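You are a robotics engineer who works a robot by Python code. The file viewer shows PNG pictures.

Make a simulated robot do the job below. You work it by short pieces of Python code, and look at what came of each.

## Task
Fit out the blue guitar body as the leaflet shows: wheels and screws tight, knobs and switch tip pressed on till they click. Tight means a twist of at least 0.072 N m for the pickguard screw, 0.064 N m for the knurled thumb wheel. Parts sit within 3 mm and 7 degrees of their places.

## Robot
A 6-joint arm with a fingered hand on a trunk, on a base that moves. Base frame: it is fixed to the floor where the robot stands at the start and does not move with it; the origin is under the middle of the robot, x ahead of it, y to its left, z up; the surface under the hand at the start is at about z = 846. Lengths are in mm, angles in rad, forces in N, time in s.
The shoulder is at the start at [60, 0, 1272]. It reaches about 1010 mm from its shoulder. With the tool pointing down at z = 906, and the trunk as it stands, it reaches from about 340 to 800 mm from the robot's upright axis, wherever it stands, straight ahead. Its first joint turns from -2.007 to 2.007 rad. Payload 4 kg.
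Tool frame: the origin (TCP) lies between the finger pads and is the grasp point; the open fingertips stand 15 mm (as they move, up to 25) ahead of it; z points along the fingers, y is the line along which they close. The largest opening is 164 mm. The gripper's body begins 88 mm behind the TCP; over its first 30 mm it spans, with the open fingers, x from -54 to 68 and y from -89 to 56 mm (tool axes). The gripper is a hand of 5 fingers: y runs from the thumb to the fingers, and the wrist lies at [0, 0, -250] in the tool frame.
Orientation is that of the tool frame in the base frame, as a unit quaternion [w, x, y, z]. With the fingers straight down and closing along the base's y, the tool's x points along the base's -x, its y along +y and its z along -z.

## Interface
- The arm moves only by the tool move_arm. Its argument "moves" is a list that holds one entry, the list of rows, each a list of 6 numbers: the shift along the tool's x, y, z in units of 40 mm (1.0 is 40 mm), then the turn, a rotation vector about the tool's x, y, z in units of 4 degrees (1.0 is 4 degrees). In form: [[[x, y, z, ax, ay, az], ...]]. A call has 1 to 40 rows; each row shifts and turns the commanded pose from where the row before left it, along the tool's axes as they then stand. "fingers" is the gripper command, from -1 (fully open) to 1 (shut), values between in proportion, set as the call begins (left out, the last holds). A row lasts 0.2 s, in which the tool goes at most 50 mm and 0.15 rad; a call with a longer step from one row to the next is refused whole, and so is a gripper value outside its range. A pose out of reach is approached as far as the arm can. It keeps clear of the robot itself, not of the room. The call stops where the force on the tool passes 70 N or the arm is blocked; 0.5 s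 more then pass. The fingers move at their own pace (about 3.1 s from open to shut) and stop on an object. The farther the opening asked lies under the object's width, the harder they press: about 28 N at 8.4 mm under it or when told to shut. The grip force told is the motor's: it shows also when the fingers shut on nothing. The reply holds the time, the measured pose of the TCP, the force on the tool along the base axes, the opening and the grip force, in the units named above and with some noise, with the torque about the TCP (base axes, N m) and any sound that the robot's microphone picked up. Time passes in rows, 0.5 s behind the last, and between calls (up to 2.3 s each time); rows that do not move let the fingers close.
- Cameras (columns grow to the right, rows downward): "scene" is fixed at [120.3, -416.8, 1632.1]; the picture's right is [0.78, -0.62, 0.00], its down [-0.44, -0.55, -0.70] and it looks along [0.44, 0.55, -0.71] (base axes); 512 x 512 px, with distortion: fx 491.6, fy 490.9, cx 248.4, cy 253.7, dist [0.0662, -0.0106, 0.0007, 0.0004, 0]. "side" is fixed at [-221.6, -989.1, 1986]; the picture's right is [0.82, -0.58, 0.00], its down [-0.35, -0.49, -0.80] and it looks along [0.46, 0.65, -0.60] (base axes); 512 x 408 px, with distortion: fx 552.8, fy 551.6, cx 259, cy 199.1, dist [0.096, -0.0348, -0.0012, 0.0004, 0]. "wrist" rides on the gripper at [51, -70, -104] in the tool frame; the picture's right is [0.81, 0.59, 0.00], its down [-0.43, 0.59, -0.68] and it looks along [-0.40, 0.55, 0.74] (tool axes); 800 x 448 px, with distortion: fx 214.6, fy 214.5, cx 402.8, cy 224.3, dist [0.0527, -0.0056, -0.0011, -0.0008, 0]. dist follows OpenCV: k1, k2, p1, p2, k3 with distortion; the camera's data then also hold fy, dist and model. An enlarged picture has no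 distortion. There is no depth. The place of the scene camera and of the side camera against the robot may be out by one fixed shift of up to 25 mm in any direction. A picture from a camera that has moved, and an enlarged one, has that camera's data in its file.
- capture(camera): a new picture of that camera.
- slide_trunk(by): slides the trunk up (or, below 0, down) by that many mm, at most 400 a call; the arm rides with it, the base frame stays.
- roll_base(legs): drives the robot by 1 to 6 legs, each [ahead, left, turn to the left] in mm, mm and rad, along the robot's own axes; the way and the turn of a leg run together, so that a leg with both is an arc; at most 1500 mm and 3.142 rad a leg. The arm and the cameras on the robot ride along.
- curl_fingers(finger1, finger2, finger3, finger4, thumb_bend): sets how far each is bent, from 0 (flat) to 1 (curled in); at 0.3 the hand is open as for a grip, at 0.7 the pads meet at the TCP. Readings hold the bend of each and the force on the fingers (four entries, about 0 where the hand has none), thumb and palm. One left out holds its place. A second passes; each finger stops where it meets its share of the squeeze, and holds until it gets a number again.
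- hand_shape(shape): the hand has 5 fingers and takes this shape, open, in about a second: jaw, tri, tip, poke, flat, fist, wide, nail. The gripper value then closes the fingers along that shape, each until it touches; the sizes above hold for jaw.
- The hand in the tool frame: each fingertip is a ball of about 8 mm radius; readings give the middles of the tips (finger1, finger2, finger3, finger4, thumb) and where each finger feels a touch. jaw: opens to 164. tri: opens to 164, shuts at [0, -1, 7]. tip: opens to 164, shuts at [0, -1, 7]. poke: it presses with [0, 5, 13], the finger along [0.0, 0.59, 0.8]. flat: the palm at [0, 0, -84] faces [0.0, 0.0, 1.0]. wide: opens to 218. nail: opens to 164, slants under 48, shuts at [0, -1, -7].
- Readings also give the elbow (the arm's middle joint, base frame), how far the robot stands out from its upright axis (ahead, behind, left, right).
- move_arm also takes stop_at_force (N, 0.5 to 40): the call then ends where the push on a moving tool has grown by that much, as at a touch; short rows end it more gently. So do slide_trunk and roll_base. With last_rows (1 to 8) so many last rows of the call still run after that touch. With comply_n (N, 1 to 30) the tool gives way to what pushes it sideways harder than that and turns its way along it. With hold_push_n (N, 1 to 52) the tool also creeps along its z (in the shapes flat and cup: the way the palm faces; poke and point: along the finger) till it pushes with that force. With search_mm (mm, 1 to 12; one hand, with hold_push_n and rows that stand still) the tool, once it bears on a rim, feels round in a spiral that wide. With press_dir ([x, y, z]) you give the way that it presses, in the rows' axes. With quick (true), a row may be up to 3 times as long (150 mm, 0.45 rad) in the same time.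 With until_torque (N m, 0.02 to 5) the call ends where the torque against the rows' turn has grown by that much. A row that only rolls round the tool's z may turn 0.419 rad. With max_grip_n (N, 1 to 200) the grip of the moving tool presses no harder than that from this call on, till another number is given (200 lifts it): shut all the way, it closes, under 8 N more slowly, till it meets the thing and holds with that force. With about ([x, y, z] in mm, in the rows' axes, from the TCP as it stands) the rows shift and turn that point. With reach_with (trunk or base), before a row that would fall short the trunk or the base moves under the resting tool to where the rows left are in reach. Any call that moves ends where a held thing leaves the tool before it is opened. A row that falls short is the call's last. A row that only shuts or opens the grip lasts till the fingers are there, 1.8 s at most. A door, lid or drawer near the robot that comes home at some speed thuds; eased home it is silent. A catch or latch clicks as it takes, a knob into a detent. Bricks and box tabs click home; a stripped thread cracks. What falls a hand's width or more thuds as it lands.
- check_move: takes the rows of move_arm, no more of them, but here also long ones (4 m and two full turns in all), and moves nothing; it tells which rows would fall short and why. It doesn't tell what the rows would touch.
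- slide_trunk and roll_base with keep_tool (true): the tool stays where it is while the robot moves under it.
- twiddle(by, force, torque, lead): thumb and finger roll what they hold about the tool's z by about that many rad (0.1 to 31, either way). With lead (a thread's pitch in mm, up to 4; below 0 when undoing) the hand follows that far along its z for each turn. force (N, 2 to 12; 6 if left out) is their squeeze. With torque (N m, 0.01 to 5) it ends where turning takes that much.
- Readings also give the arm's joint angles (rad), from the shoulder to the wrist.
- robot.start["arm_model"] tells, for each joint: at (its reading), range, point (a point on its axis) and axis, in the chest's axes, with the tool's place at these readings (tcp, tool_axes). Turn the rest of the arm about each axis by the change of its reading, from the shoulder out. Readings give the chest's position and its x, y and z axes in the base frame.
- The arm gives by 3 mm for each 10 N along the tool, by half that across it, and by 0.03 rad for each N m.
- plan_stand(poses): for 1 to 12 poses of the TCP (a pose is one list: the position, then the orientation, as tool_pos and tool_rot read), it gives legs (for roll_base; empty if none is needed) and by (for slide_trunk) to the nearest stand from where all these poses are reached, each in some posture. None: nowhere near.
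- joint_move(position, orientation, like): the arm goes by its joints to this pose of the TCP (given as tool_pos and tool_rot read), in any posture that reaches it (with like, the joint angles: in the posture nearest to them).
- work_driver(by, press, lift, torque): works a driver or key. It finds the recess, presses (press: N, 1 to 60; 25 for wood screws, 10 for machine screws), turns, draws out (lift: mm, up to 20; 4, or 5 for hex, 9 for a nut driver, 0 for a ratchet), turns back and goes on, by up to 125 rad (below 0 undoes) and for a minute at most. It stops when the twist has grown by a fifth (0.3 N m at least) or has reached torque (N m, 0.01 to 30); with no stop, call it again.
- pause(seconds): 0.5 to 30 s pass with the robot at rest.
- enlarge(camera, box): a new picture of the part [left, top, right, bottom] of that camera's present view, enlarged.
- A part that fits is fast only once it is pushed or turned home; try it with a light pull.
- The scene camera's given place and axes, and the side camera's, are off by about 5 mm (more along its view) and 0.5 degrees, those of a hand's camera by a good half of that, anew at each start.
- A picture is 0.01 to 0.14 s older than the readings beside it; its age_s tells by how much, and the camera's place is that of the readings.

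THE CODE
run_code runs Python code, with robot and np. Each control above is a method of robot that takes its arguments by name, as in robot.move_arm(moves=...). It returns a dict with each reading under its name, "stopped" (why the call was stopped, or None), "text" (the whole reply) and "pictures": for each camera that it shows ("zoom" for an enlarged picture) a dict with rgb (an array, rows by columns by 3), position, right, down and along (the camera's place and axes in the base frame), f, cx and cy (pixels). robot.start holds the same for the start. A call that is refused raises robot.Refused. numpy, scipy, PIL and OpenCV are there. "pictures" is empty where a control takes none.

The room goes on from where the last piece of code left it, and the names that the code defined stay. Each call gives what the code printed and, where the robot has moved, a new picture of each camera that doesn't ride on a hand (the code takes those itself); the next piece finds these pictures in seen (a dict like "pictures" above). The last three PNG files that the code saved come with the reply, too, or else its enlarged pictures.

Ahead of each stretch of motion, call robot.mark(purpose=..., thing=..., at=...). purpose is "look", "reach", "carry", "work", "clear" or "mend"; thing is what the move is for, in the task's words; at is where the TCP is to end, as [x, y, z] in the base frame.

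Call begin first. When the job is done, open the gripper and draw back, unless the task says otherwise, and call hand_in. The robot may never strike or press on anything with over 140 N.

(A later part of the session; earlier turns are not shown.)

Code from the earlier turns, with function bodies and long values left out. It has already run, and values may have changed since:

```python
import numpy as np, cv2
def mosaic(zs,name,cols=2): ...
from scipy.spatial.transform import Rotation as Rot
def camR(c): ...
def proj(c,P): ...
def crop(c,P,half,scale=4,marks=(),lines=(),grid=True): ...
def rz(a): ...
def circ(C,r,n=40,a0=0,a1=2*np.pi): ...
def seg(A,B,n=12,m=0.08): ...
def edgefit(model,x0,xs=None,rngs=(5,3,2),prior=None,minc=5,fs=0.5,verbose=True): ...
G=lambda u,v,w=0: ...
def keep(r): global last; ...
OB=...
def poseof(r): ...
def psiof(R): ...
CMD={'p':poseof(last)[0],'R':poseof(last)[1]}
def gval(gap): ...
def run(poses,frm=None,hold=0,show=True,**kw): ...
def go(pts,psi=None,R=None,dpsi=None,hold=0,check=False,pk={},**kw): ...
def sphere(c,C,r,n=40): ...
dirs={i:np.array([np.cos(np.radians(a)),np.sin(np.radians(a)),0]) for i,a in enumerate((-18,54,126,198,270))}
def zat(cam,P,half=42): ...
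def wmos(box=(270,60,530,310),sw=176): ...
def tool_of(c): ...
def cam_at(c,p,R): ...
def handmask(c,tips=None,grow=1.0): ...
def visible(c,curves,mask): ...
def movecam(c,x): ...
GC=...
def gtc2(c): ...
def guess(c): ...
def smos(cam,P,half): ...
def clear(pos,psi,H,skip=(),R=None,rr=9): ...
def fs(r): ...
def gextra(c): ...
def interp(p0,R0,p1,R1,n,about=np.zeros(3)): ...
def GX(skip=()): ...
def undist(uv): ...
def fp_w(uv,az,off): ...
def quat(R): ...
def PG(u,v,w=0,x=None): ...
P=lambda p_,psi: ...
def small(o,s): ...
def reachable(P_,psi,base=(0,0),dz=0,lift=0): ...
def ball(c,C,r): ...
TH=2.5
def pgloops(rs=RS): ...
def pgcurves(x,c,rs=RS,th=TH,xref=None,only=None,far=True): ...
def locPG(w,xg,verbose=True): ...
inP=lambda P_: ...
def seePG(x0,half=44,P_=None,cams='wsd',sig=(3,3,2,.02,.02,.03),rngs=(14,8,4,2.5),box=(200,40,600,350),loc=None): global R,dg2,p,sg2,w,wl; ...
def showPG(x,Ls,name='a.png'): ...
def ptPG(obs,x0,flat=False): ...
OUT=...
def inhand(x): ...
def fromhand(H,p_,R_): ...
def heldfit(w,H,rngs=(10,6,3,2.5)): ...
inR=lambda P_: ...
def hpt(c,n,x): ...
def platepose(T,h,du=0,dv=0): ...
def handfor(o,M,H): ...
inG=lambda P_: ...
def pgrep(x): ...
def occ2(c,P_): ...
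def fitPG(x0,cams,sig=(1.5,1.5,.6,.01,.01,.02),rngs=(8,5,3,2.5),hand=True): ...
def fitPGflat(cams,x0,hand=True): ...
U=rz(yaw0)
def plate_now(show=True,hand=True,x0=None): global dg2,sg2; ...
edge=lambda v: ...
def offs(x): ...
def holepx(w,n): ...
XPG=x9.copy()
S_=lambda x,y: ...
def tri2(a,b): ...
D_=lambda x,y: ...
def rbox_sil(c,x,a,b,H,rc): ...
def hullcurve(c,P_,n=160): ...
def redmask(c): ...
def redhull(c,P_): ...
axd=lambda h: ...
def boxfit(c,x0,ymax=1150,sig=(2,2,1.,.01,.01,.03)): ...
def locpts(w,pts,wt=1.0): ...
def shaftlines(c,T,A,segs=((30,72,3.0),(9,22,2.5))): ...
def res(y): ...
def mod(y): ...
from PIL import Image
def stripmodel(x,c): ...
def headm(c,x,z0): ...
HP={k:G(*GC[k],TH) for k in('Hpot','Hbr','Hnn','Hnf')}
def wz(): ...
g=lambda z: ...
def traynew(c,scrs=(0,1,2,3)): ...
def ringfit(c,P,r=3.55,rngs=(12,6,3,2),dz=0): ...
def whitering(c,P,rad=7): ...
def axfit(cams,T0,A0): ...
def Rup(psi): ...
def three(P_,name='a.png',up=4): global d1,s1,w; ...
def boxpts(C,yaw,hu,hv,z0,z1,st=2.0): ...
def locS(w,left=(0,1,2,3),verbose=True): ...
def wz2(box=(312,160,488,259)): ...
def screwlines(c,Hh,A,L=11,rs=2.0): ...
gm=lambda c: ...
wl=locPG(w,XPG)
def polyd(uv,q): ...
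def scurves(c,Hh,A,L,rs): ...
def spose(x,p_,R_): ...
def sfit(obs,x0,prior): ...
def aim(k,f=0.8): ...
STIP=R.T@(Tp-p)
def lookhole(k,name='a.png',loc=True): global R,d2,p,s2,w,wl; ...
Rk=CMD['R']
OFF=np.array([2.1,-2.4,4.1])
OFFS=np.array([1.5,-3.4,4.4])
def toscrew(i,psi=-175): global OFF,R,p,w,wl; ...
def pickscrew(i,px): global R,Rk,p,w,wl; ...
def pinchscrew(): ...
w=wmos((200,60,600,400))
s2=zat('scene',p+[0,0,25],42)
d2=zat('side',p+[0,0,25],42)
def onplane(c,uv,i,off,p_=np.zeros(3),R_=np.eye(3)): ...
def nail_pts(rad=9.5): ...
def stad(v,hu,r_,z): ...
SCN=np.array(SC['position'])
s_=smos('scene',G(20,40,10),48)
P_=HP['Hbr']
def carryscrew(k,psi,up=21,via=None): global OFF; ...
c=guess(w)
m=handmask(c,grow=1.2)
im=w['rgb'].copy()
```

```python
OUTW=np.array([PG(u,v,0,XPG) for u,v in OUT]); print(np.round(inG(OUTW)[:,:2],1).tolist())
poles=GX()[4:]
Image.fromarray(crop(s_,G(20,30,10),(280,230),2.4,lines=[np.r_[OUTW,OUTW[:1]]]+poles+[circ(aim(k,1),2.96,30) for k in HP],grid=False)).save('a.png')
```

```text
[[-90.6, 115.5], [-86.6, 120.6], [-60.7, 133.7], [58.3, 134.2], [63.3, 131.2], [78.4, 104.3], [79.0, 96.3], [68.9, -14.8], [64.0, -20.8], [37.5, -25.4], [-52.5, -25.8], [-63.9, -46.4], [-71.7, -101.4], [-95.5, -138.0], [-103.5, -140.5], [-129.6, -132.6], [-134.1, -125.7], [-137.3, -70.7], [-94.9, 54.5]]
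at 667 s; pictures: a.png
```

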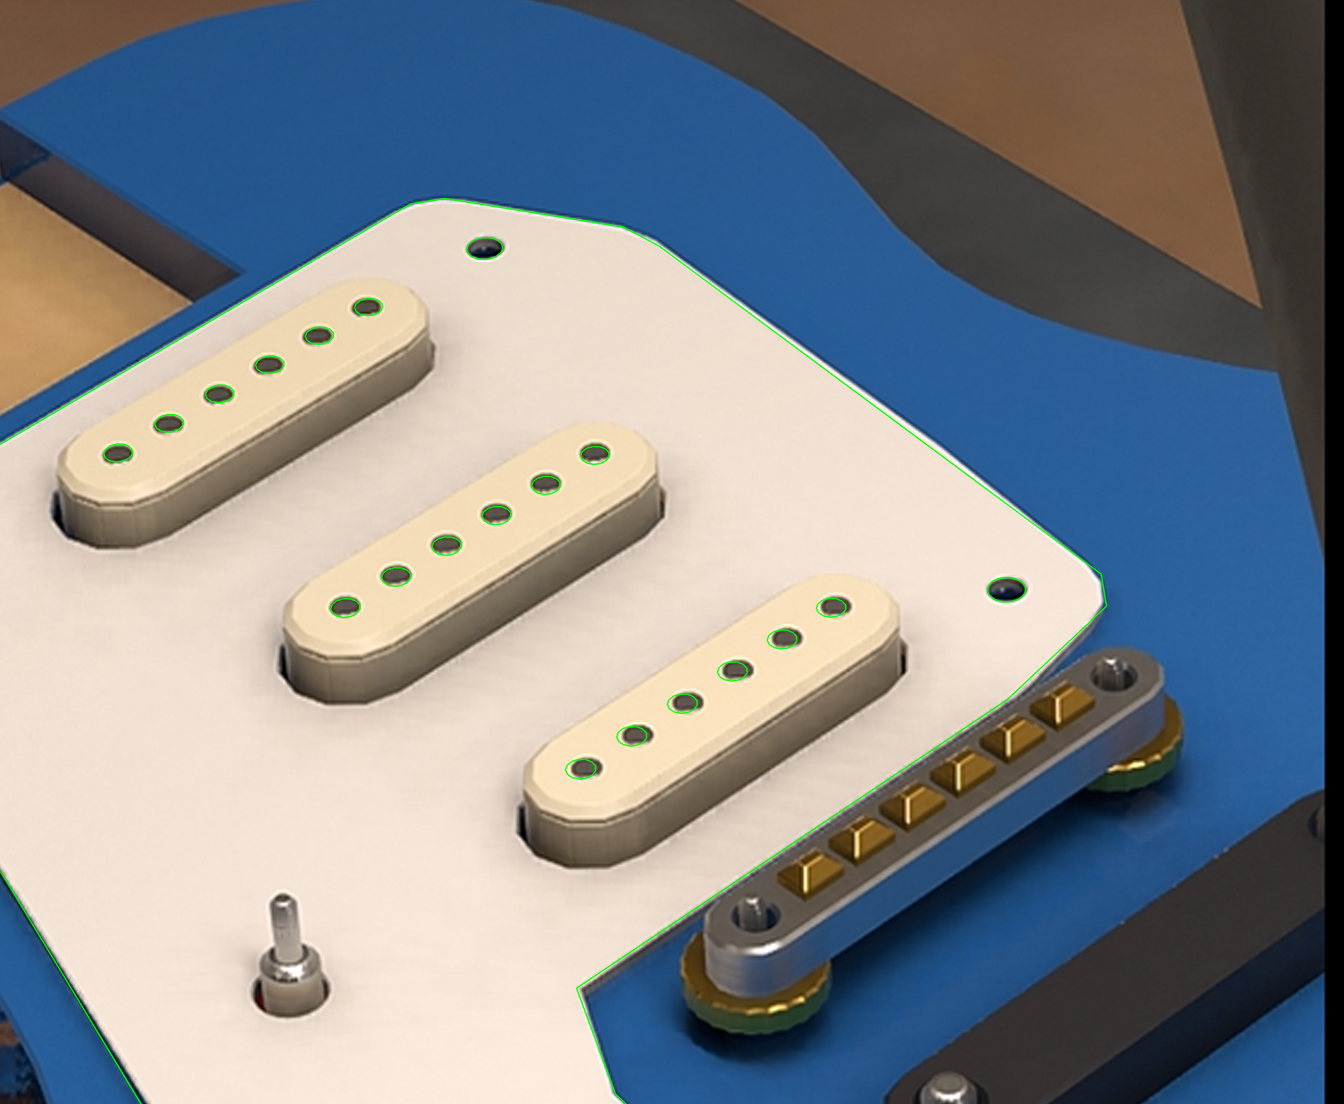

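```python
def nailmask(c):
    ct=cam_at(c,np.zeros(3),np.eye(3)); m=np.zeros(c['rgb'].shape[:2],np.uint8); tips=np.array(last['fingertips'])
    for i,t in enumerate(tips):
        d=dirs[i]; rad=t@d
        ch=[t,d*(rad+21.5)+[0,0,-15],d*(rad*0.45+49.3)+[0,0,-42],d*52+[0,0,-90]] if i in(1,2,4) else [t,d*(rad*0.8+12)+[0,0,-22],d*(rad*0.4+39)+[0,0,-52],d*52+[0,0,-90]]
        rr=[9.3,11.5,13,13.5]
        for j in range(3):
            for s in np.linspace(0,1,10):
                C=ch[j]*(1-s)+ch[j+1]*s; r_=rr[j]*(1-s)+rr[j+1]*s
                if ((C-ct['position'])@camR(ct))[2]>r_+3: cv2.fillConvexPoly(m,np.clip(proj(ct,sphere(ct,C,r_,20)),-9000,9000).astype(np.int32),1)
    m=m>0
    if 'valid' in c: m|=cv2.dilate((~c['valid']).astype(np.uint8),np.ones((15,15)))>0
    return m
OSEG=[seg(OUTW[i],OUTW[(i+1)%19],max(4,int(np.linalg.norm(OUTW[i]-OUTW[(i+1)%19])/2)),0.06) for i in range(19) if i not in(6,8,9)]+[seg(OUTW[6],OUTW[6]*0.75+OUTW[7]*0.25,12),seg(OUTW[7],OUTW[7]*0.85+OUTW[6]*0.15,8)]
def locN(w,free=('Hnf','Hbr','Hpot'),verbose=True):
    c=guess(w); V=visible(c,OSEG+poles+[circ(aim(k,1),2.96,40) for k in free],nailmask(c))
    y=edgefit(lambda x:(lambda cc:[(cc,l) for l in V])(movecam(c,x)),np.zeros(6),xs=[1,1,1,.005,.005,.005],rngs=(10,6,4,3),fs=1.0,prior=lambda x:np.r_[x[:2]/1.5,x[2]/0.4,x[3:5]/0.001,x[5]/0.003],verbose=verbose)
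    o=movecam(c,y); o['V']=V; p,R=tool_of(o); print('located',p,'psi %.2f'%psiof(R),np.round(R[:2,2],4).tolist(),'minus reading',p-poseof(last)[0],'minus cmd',p-CMD['p']); return o
wl=locN(w); p,R=tool_of(wl)
Image.fromarray(crop(gm(wl),HP['Hnf']+[-10,-25,0],(400,350),1.5,lines=wl['V'])).save('b.png')
o2=[('sl',(231.5,217)),('sl',(229,232)),('sl',(226.5,248)),('tb',(231,259)),('tb',(243,264.5)),('tb',(254,260)),('sr',(259,254))]
o2d=[('sl',(244.5,176)),('sl',(241.5,193)),('tb',(245,202)),('tb',(253,205)),('tb',(261,201.5)),('sr',(264,196))]
xS=sfit([(s2,p,R,o2,1),(d2,p,R,o2d,0.5)],np.array([0.8,0,2,0,-0.2,9.6,2.4]),lambda x:[(x[0]-0.8)/0.5,(x[1]-0.1)/0.5,(x[2]-1.5)/0.5,x[3]/0.06,(x[5]-9.7)/0.2,(x[6]-2.4)/0.05])
Hh,A=spose(xS,p,R); print('tip',inG(Hh+A*xS[5])-inG(aim('Hnf',1)))
mosaic([crop(gm(c_),Hh+A*4,h_,sc,lines=list(scurves(c_,Hh,A,xS[5],xS[6]).values())*j) for j in(0,1) for c_,h_,sc in((s2,80,4),(d2,64,5))],'a.png',2)
```

```text
edgefit n 160 med|r| 0.80 inl 0.56
located [638.24 387.   916.95] psi -128.02 [0.0054, -0.0029] minus reading [ 3.14 -1.9   4.95] minus cmd [-0.56  2.88 -0.03]
fit [ 0.02  1.22  2.73 -0.05 -0.15  9.87  2.4 ] sd [0.43 0.22 0.36 0.05 0.03 0.19 0.04] res [-1.3 -0.2  0.8  0.1 -1.5  1.  -0.5 -0.1  0.2 -0.1 -0.5  0.3 -0.4 -1.6  2.2  2.5 -0.8  0.9  0. ]
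tip [0.68 3.51 8.19]
at 667 s; pictures: b.png, a.png
```

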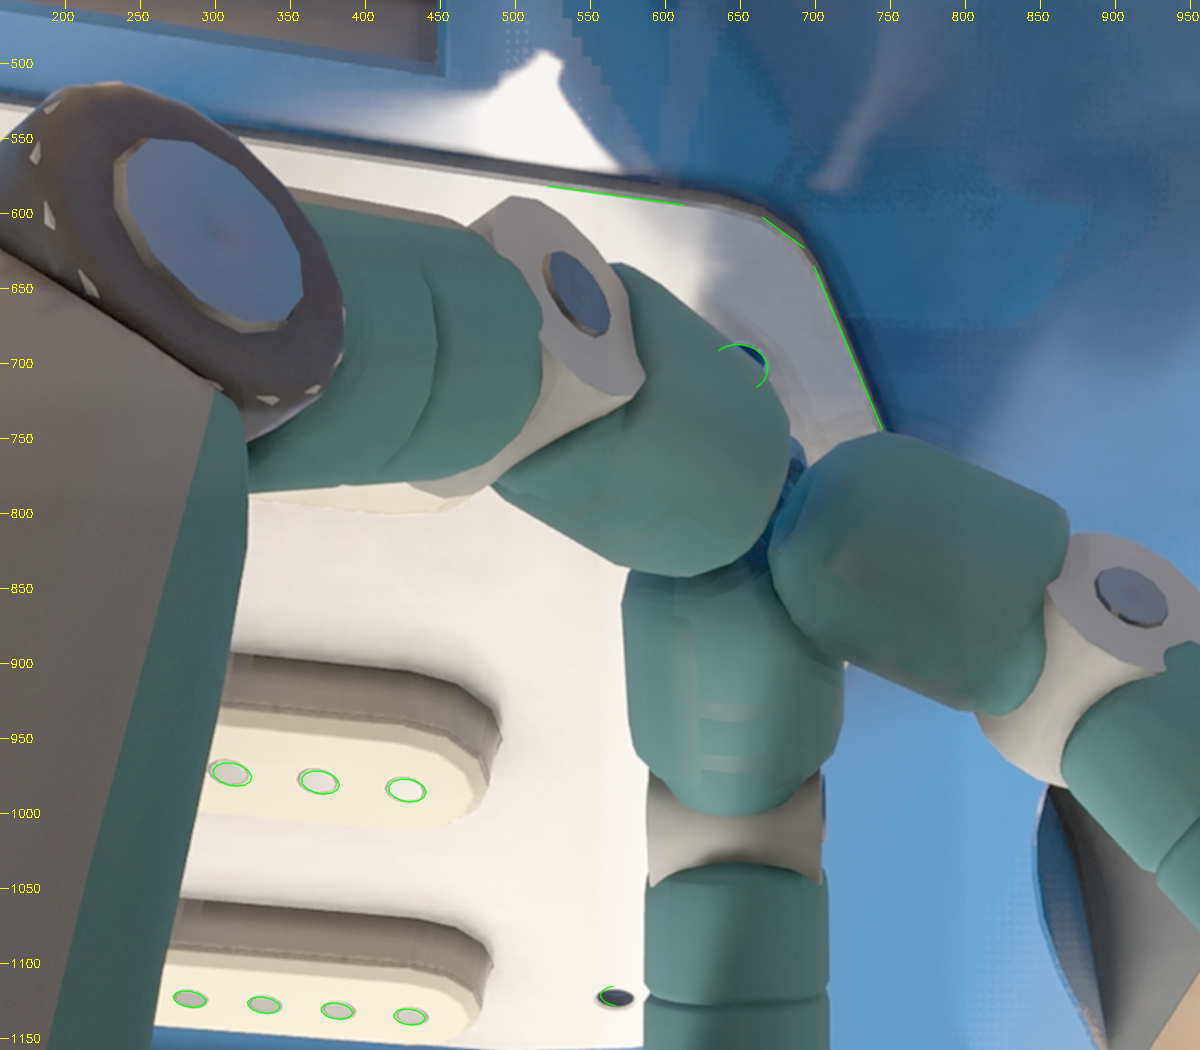

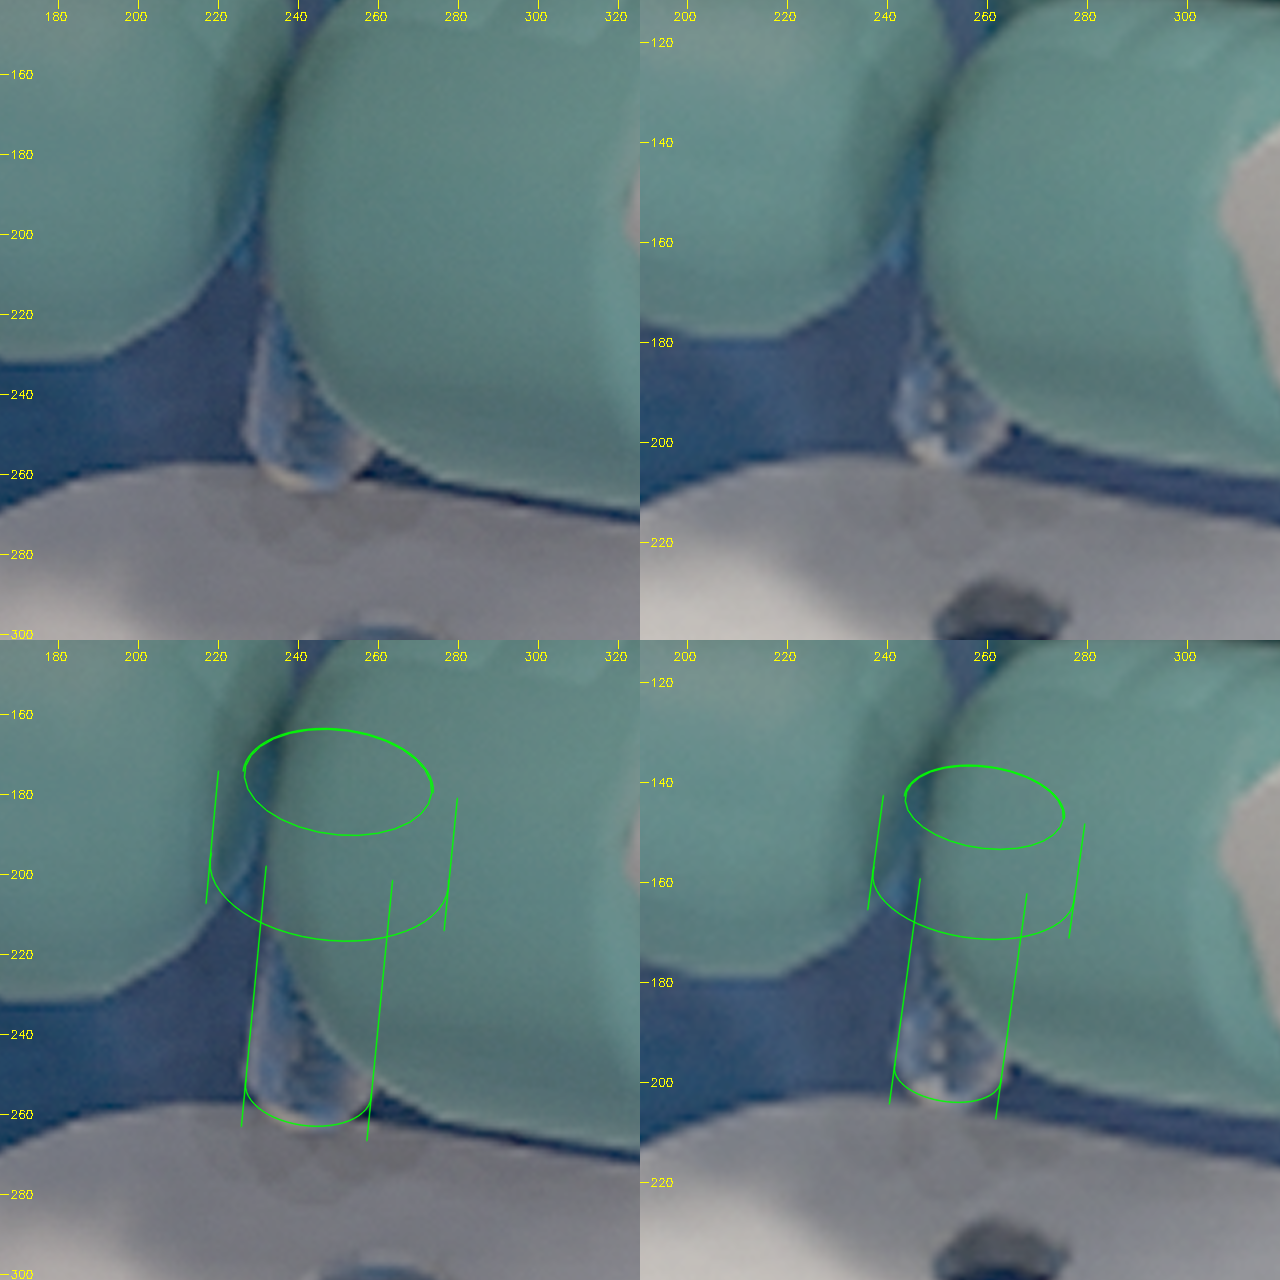

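```python
def locN(w,free=('Hnf','Hbr','Hpot'),verbose=True,dz=4.1):
    c=guess(w); z0=poseof(last)[0][2]+dz-tool_of(c)[0][2]; V=visible(c,OSEG+poles+[circ(aim(k,1),2.96,40) for k in free],nailmask(c))
    y=edgefit(lambda x:(lambda cc:[(cc,l) for l in V])(movecam(c,x)),[0,0,z0,0,0,0],xs=[1,1,1,.005,.005,.005],rngs=(10,6,4,3),fs=1.0,prior=lambda x:np.r_[x[:2]/1.5,(x[2]-z0)/0.08,x[3:5]/0.0007,x[5]/0.003],verbose=verbose)
    o=movecam(c,y); o['V']=V; p,R=tool_of(o); print('located',p,'psi %.2f'%psiof(R),np.round(R[:2,2],4).tolist(),'minus reading',p-poseof(last)[0],'minus cmd',p-CMD['p']); return o
wl=locN(w); p,R=tool_of(wl)
xS=sfit([(s2,p,R,o2,1),(d2,p,R,o2d,0.5)],xS,lambda x:[(x[0]-0.8)/0.5,(x[1]-0.1)/0.5,(x[2]-1.5)/0.5,x[3]/0.06,(x[5]-9.7)/0.2,(x[6]-2.4)/0.05])
Hh,A=spose(xS,p,R); print('tip',inG(Hh+A*xS[5])-inG(aim('Hnf',1)))
def toHover(k,psi,f,h=2.2,fa=0.4):
    global Rk,STIP
    Hh,A=spose(xS,p,R); STIP=R.T@(Hh+A*xS[5]-p)
    D=rz(np.radians(psi-psiof(CMD['R'])))@Rot.from_rotvec(np.cross(A,[0,0,-1.])*f).as_matrix(); Rk=D@CMD['R']; corr=CMD['p']-p
    goal=aim(k,fa)+[0,0,h]-D@R@STIP+corr*[0.6,0.6,1]
    Hs=nail_pts(10); print('clear',clear(goal-corr-[0,0,h+4.5],0,Hs,skip=['plate','body'],R=D@R),'spare low',[(D@R@np.array(last['fingertips'][i]))[2]-7.5-(D@R@STIP)[2] for i in(0,3)])
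    return interp(CMD['p'],CMD['R'],goal,Rk,6,about=STIP)
ps=toHover('Hnf',-133,0.3)
```

```text
edgefit n 160 med|r| 0.93 inl 0.53
located [638.32 386.59 916.32] psi -128.04 [0.0056, -0.0048] minus reading [ 3.22 -2.31  4.32] minus cmd [-0.48  2.46 -0.65]
fit [ 0.3   0.94  2.31 -0.02 -0.16  9.81  2.4 ] sd [0.43 0.22 0.36 0.05 0.03 0.19 0.04] res [-1.  -0.1  0.7  0.2 -1.3  1.  -0.6 -0.1  0.2 -0.1 -0.4  0.3 -0.4 -1.   1.7  1.6 -0.4  0.5  0.1]
tip [0.81 3.69 8.06]
clear [(13.3, 'covN'), (8.1, 'covM')] spare low [np.float64(2.8617052650420316), np.float64(4.431470710329128)]
at 667 s; pictures: none, as the robot has not moved
```

```python
r=run(ps,hold=2,stop_at_force=3); fs(r)
def lookhole(k,name='a.png',loc=True,free=None):
    global w,wl,p,R,s2,d2,OFF
    P_=HP[k]
    if loc: w=wmos((250,40,550,300)); wl=locN(w,free=free or FREE); p,R=tool_of(wl); OFF=p-poseof(last)[0]
    else: p,R=poseof(last); p=p+OFF
    s2=zat('scene',P_+[0,0,8],10); d2=zat('side',P_+[0,0,8],10); H_,A_=spose(xS,p,R); print('tip rel plate hole',inG(H_+A_*xS[5])-inG(aim(k,1)),'head',inG(H_)-inG(aim(k,1)))
    ring=[circ(aim(k,1),2.96,30)]
    mosaic([crop(gm(c_),P_+[0,0,6],h_,sc,lines=(ring+list(scurves(c_,H_,A_,xS[5],xS[6]).values()))*j) for j in(0,1) for c_,h_,sc in((s2,70,4.5),(d2,52,6))],name)
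FREE=('Hnf','Hbr','Hpot'); lookhole('Hnf')
```

```text
t 668.7 pos [634.8 384.5 907.3] psi -132.7 z-axis [0.034, -0.029, -0.999] F [0.2, -0.5, -0.5] T [0.0, -0.01, 0.0] gap 87.1 grip 3.8 stopped: None
   bend [0.17, 0.74, 0.74, 0.16, 0.93] forces [0.0, 2.7, 1.2, 0.0, 3.3, 0.0] tips [[98.8, -32.1, 0.6], [7.6, 7.7, -7.1], [-7.3, 7.1, -8.2], [-101.0, -33.0, -2.4], [0.1, -9.2, -8.1]] touch [None, [3.7, 4.3, 0.1], [-2.1, 4.0, -0.2], None, [1.7, -3.7, -0.7]]
edgefit n 122 med|r| 0.76 inl 0.60
located [637.7  384.24 911.37] psi -133.01 [0.0345, -0.0296] minus reading [ 2.9  -0.26  4.07] minus cmd [-0.44  2.67  0.24]
tip rel plate hole [0.25 1.14 3.09] head [ 1.16  0.4  12.83]
at 669 s; pictures: scene, side, a.png
```

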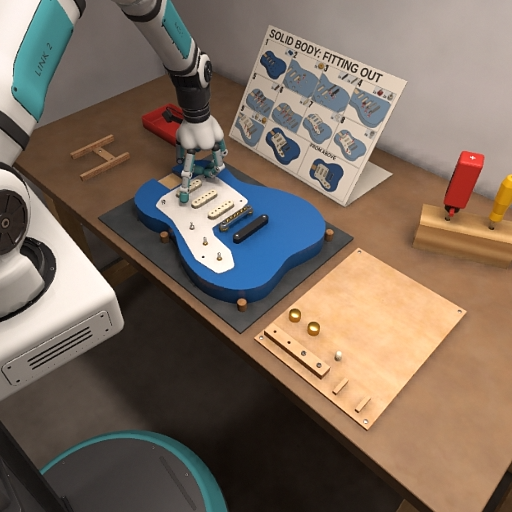

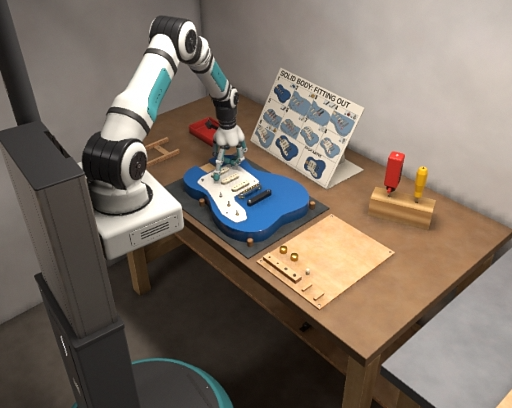

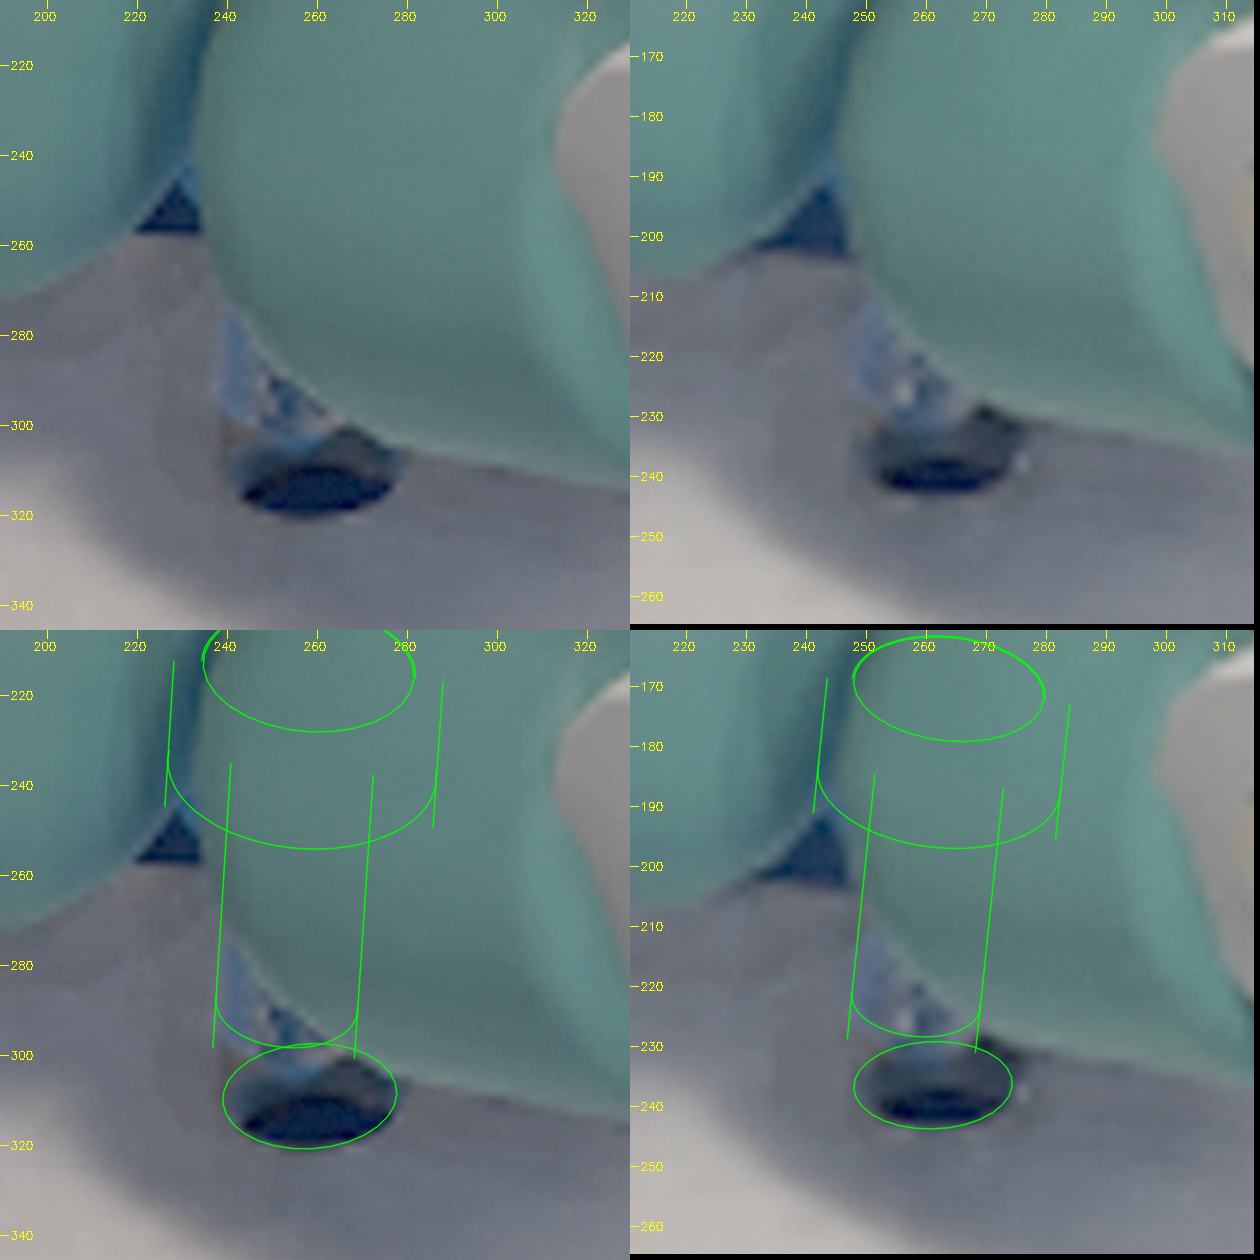

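```python
def sink(k,duv,depth=8.0,f=2.2):
    global Rk
    Rk=CMD['R']; q=CMD['p']+U@np.r_[duv,0]; z0=poseof(last)[0][2]
    r=run([(q-[0,0,0.1],Rk)]+[(q-[0,0,d],Rk) for d in np.arange(0.8,depth+.1,0.9)],hold=1,stop_at_force=f); fs(r); CMD['R']=Rk; print('went',z0-r['tool_pos'][2],r.get('sound'))
    if r['stopped']: CMD['p']=CMD['p']+OFF
    lookhole(k,loc=False); return r
OFF=np.array([2.9,-1.8,3.7]); r=sink('Hnf',[0.8,-1.2],7.2)
```

```text
t 671.3 pos [637.2 383.4 899.8] psi -132.7 z-axis [0.034, -0.029, -0.999] F [-0.2, 0.9, 0.5] T [-0.01, -0.01, 0.01] gap 87.7 grip 3.7 stopped: stopped in row 10: the force on the tool changed by as much as was asked; the commanded pose now lies on the row's line, as far along as the tool got
   bend [0.17, 0.74, 0.74, 0.16, 0.94] forces [0.1, 2.1, 1.2, 0.1, 3.3, 0.0] tips [[98.8, -32.1, 0.6], [7.6, 7.7, -7.1], [-7.3, 7.1, -8.2], [-101.0, -33.0, -2.4], [0.5, -7.1, -9.2]] touch [None, [3.7, 4.3, 0.1], [-2.3, 3.1, 1.2], None, [1.1, -2.3, -1.2]]
went 7.5 None
tip rel plate hole [ 2.32 -1.77 -4.78] head [ 3.23 -2.51  4.96]
at 671 s; pictures: scene, side, a.png
```

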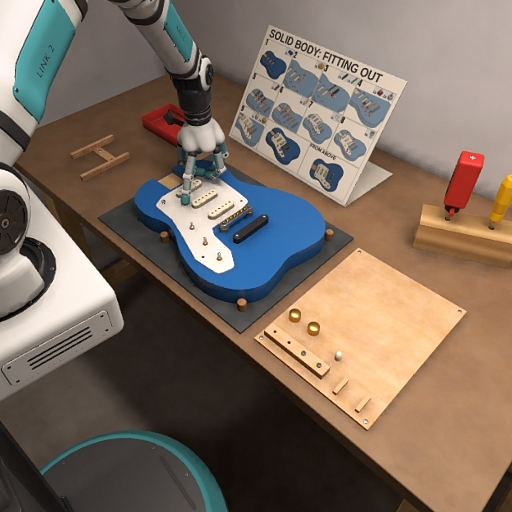

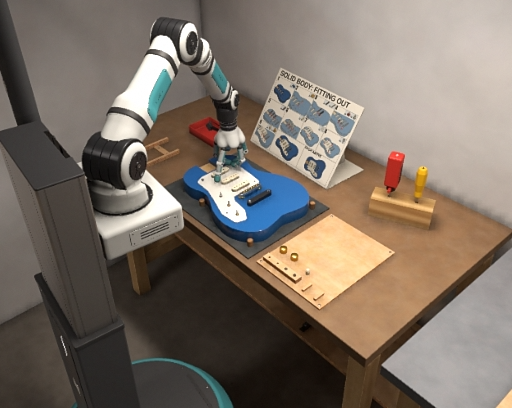

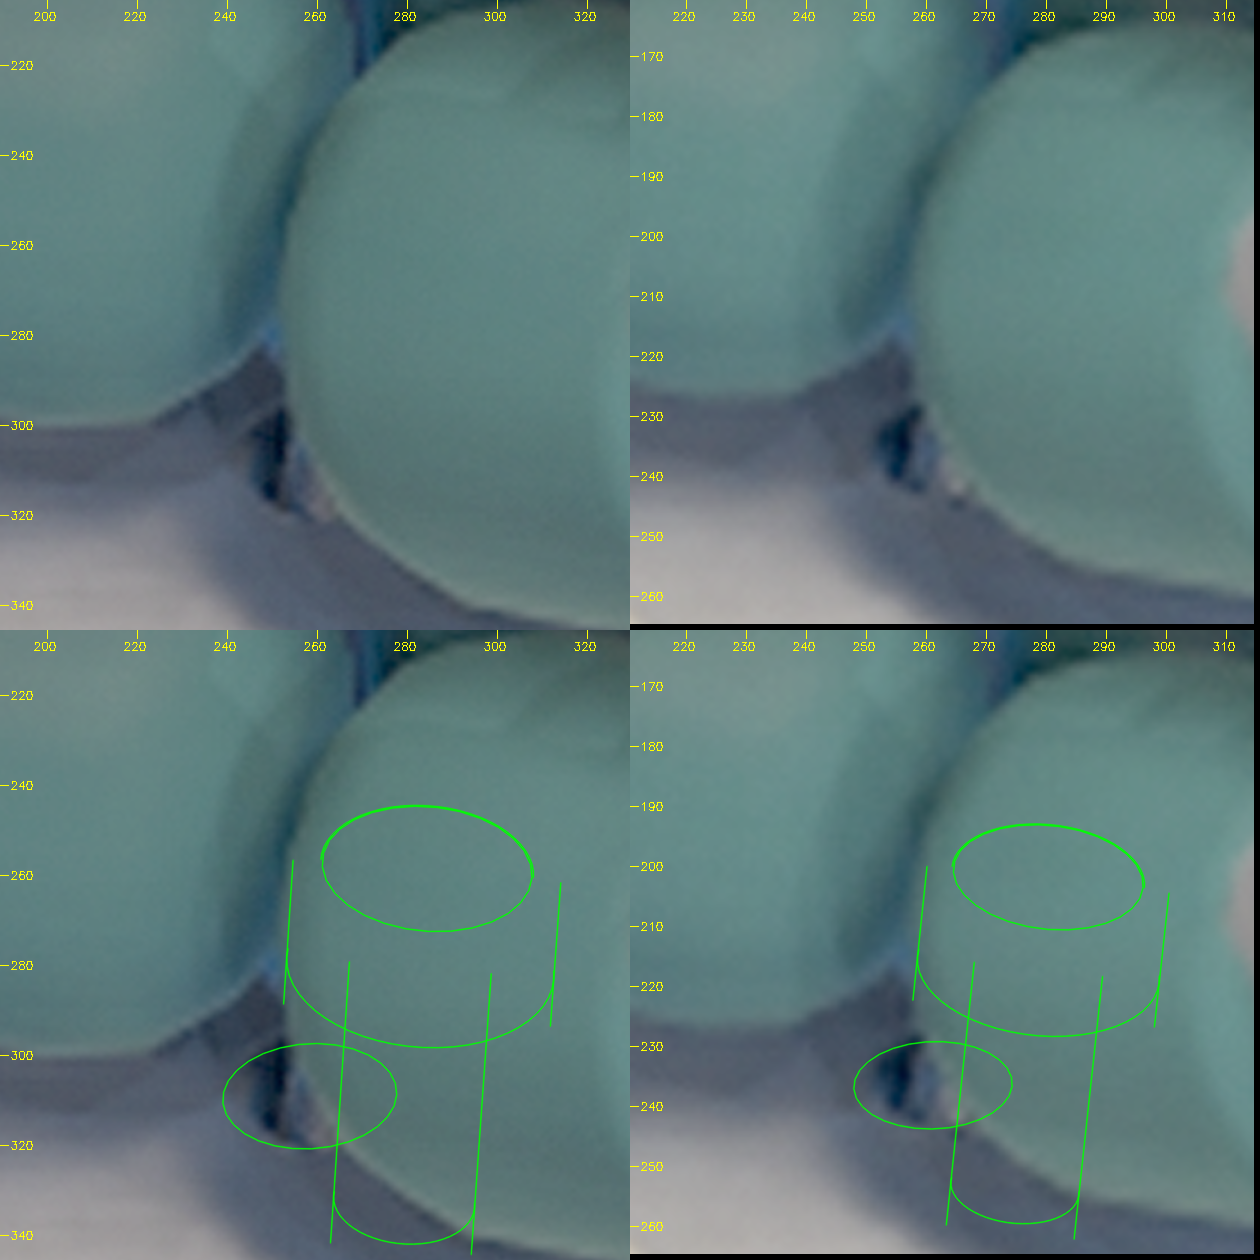

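```python
w=wmos((250,40,550,300)); wl=locN(w,free=FREE[1:],dz=4.0); p,R=tool_of(wl)
tc=np.array([t for t in last['touch'] if t]); print(tc)
Hc=p+R@[0.7,1.6,1.5]; print('head rel body hole',inG(Hc)-[*GC['Hnf'],TH])
Image.fromarray(crop(gm(wl),HP['Hnf']+[-10,-25,0],(400,350),1.5,lines=wl['V'],marks=[HP['Hnf'],Hc])).save('b.png')
```

```text
edgefit n 60 med|r| 1.00 inl 0.50
located [639.59 381.53 903.83] psi -132.99 [0.0348, -0.0291] minus reading [ 2.39 -1.87  4.03] minus cmd [-0.51 -0.07  0.33]
[[ 3.7  4.3  0.1]
 [-2.3  3.1  1.2]
 [ 1.1 -2.3 -1.2]]
head rel body hole [ 2.79 -2.58  6.14]
at 671 s; pictures: b.png
```

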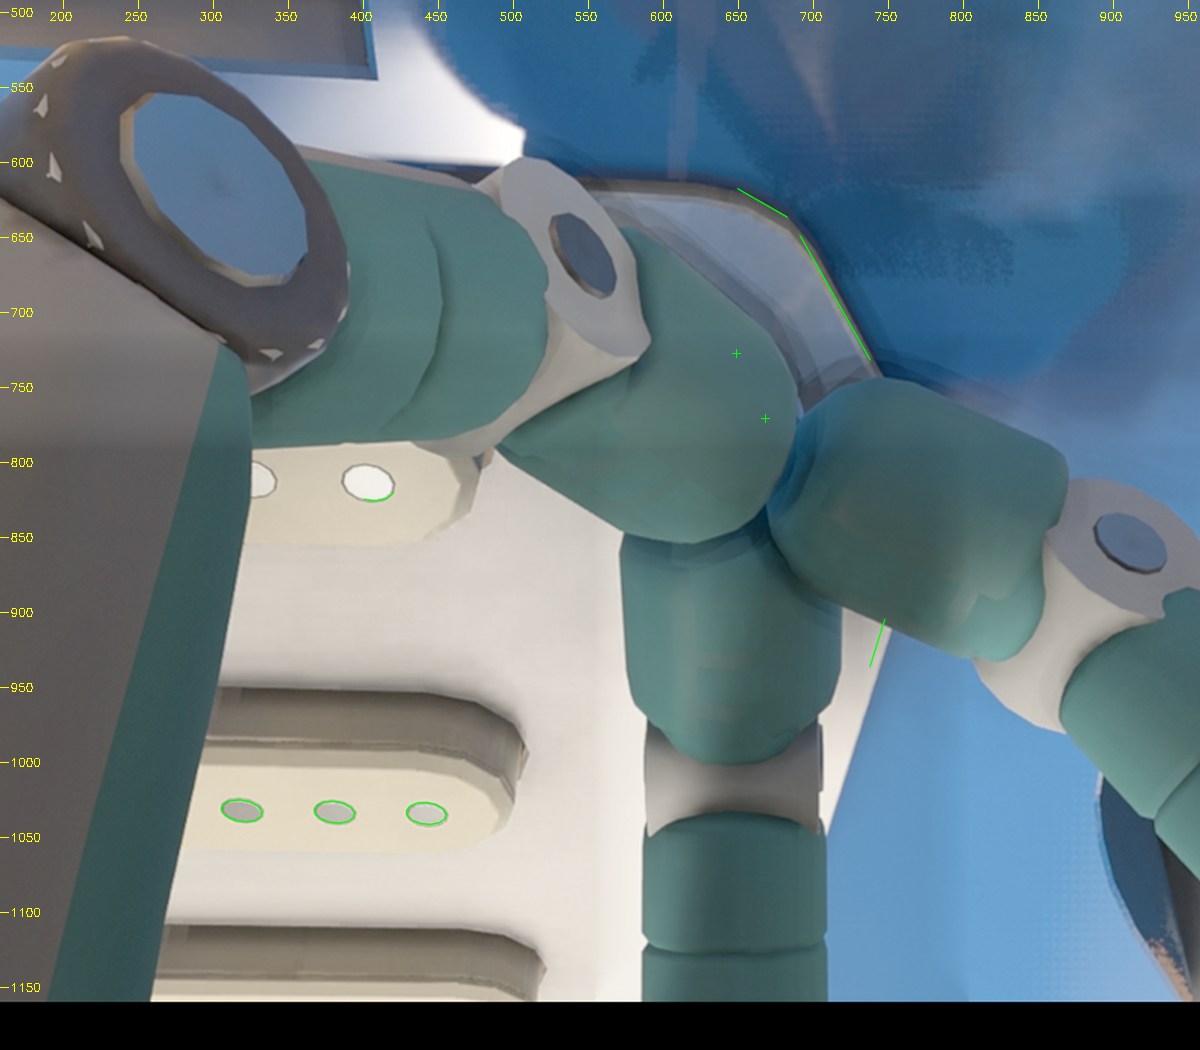

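```python
q=CMD['p'].copy(); d=U@[-2.0,1.8,0]; z0=poseof(last)[0][2]
r=run([(q+d*0.35+[0,0,0.3],Rk),(q+d*0.7+[0,0,0.3],Rk),(q+d,Rk),(q+d-[0,0,0.7],Rk),(q+d-[0,0,1.4],Rk)],hold=2,stop_at_force=2.5); fs(r); CMD['R']=Rk; print('went',z0-r['tool_pos'][2])
if r['stopped']: CMD['p']=CMD['p']+OFF
lookhole('Hnf',loc=False)
```

```text
t 672.5 pos [635.2 384.7 900.4] psi -132.7 z-axis [0.034, -0.029, -0.999] F [-0.8, -0.7, -0.1] T [-0.01, 0.02, 0.01] gap 86.9 grip 0.4 stopped: stopped in row 4: the held thing left the tool; the commanded pose is now the measured one
   bend [0.18, 0.74, 0.74, 0.13, 0.94] forces [0.1, 1.3, 0.0, 0.1, 0.1, 0.0] tips [[97.4, -32.4, 1.4], [6.6, 6.6, -6.9], [-6.2, 5.7, -6.3], [-105.3, -34.1, -4.4], [0.0, -6.2, -9.4]] touch [None, [1.1, 4.0, -1.7], None, None, None]
went -0.6000000000000227
tip rel plate hole [ 0.49 -0.23 -4.18] head [ 1.4  -0.98  5.56]
at 672 s; pictures: scene, side, a.png
```

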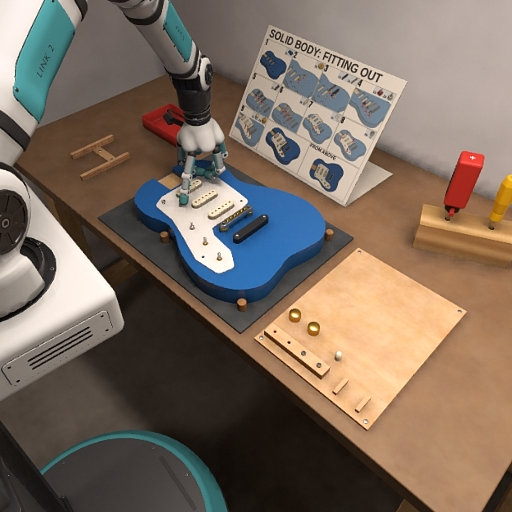

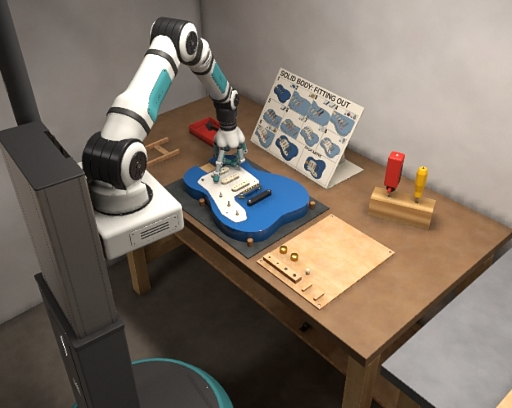

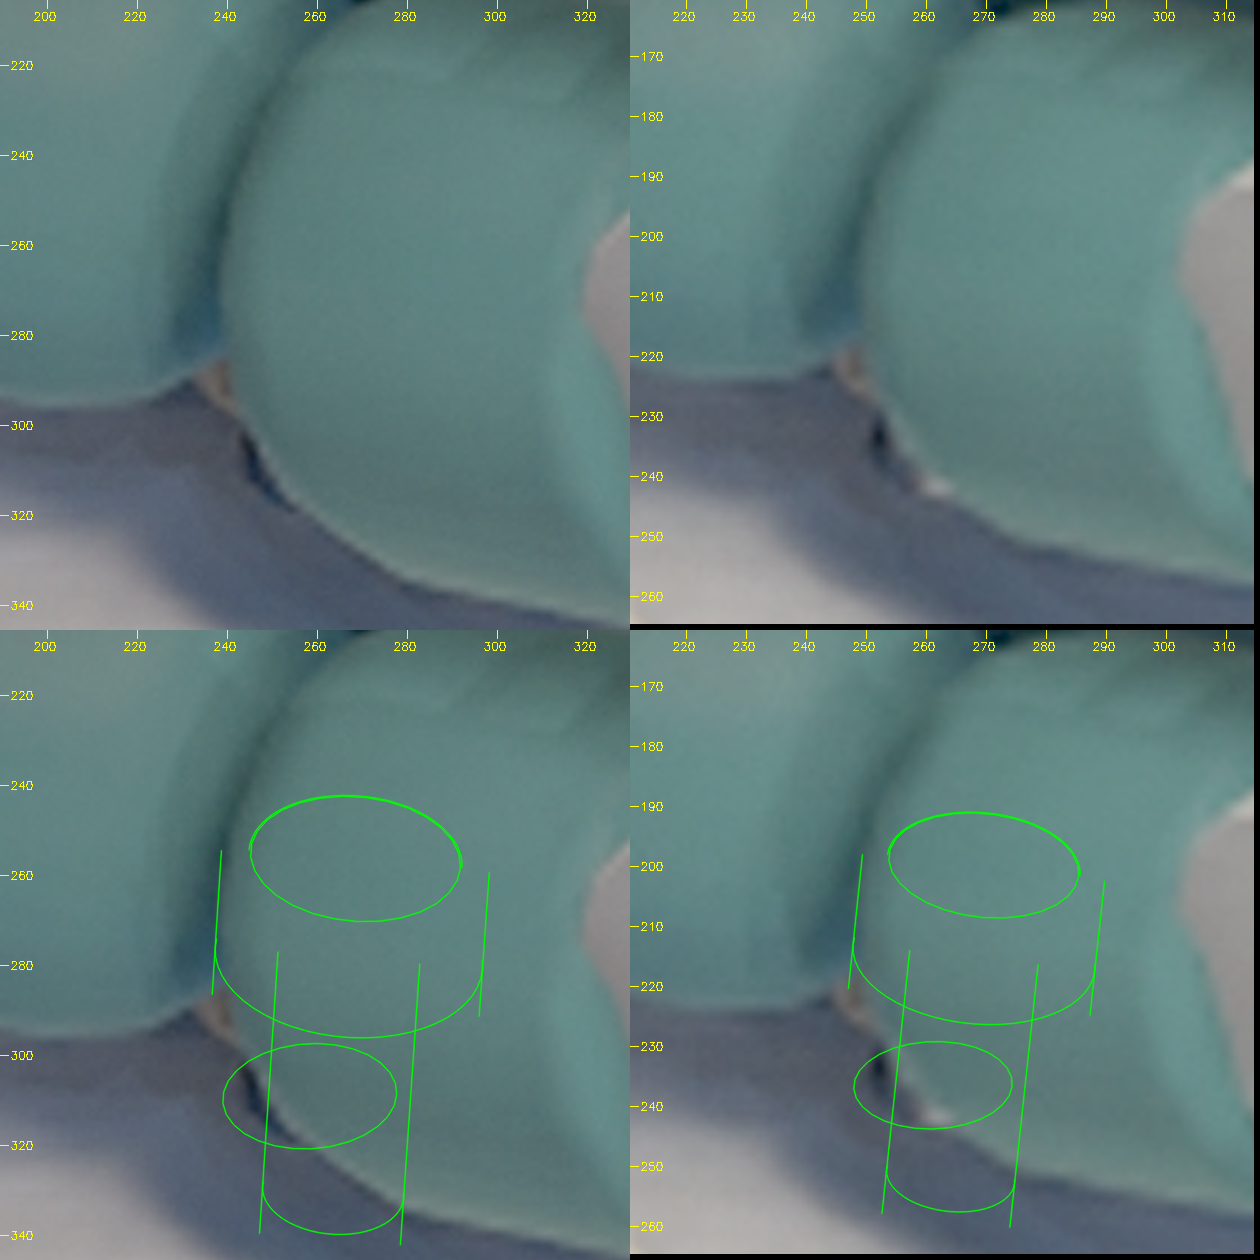

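```python
def letgo(k,gap=15):
    robot.mark(purpose='clear',thing='pickguard screw',at=(poseof(last)[0]+[0,0,45]).tolist())
    r=run([],hold=2,fingers=gval(gap)); fs(r)
    s2=zat('scene',HP[k]+[0,0,8],10); d2=zat('side',HP[k]+[0,0,8],10)
    mosaic([crop(gm(c_),HP[k]+[0,0,6],h_,sc,lines=list(scurves(c_,HP[k]+[0,0,4.7],np.array([0,0,-1.]),4.7,2.37).values())*j) for j in(0,1) for c_,h_,sc in((s2,80,3.5),(d2,56,5))],'a.png')
letgo('Hnf')
```

```text
t 673.4 pos [635.2 384.7 900.3] psi -132.7 z-axis [0.034, -0.029, -0.999] F [0.3, -0.1, 0.8] T [-0.01, -0.02, 0.0] gap 14.5 grip 0.0 stopped: None
   bend [0.0, 0.72, 0.72, 0.0, 0.6] forces [0.0, 0.1, 0.0, 0.0, 0.1, 0.1] tips [[113.4, -36.9, -10.7], [8.8, 12.1, -6.8], [-9.2, 11.9, -6.7], [-112.9, -37.0, -10.3], [0.8, -15.3, -6.6]] touch None
at 673 s; pictures: scene, side, a.png
```

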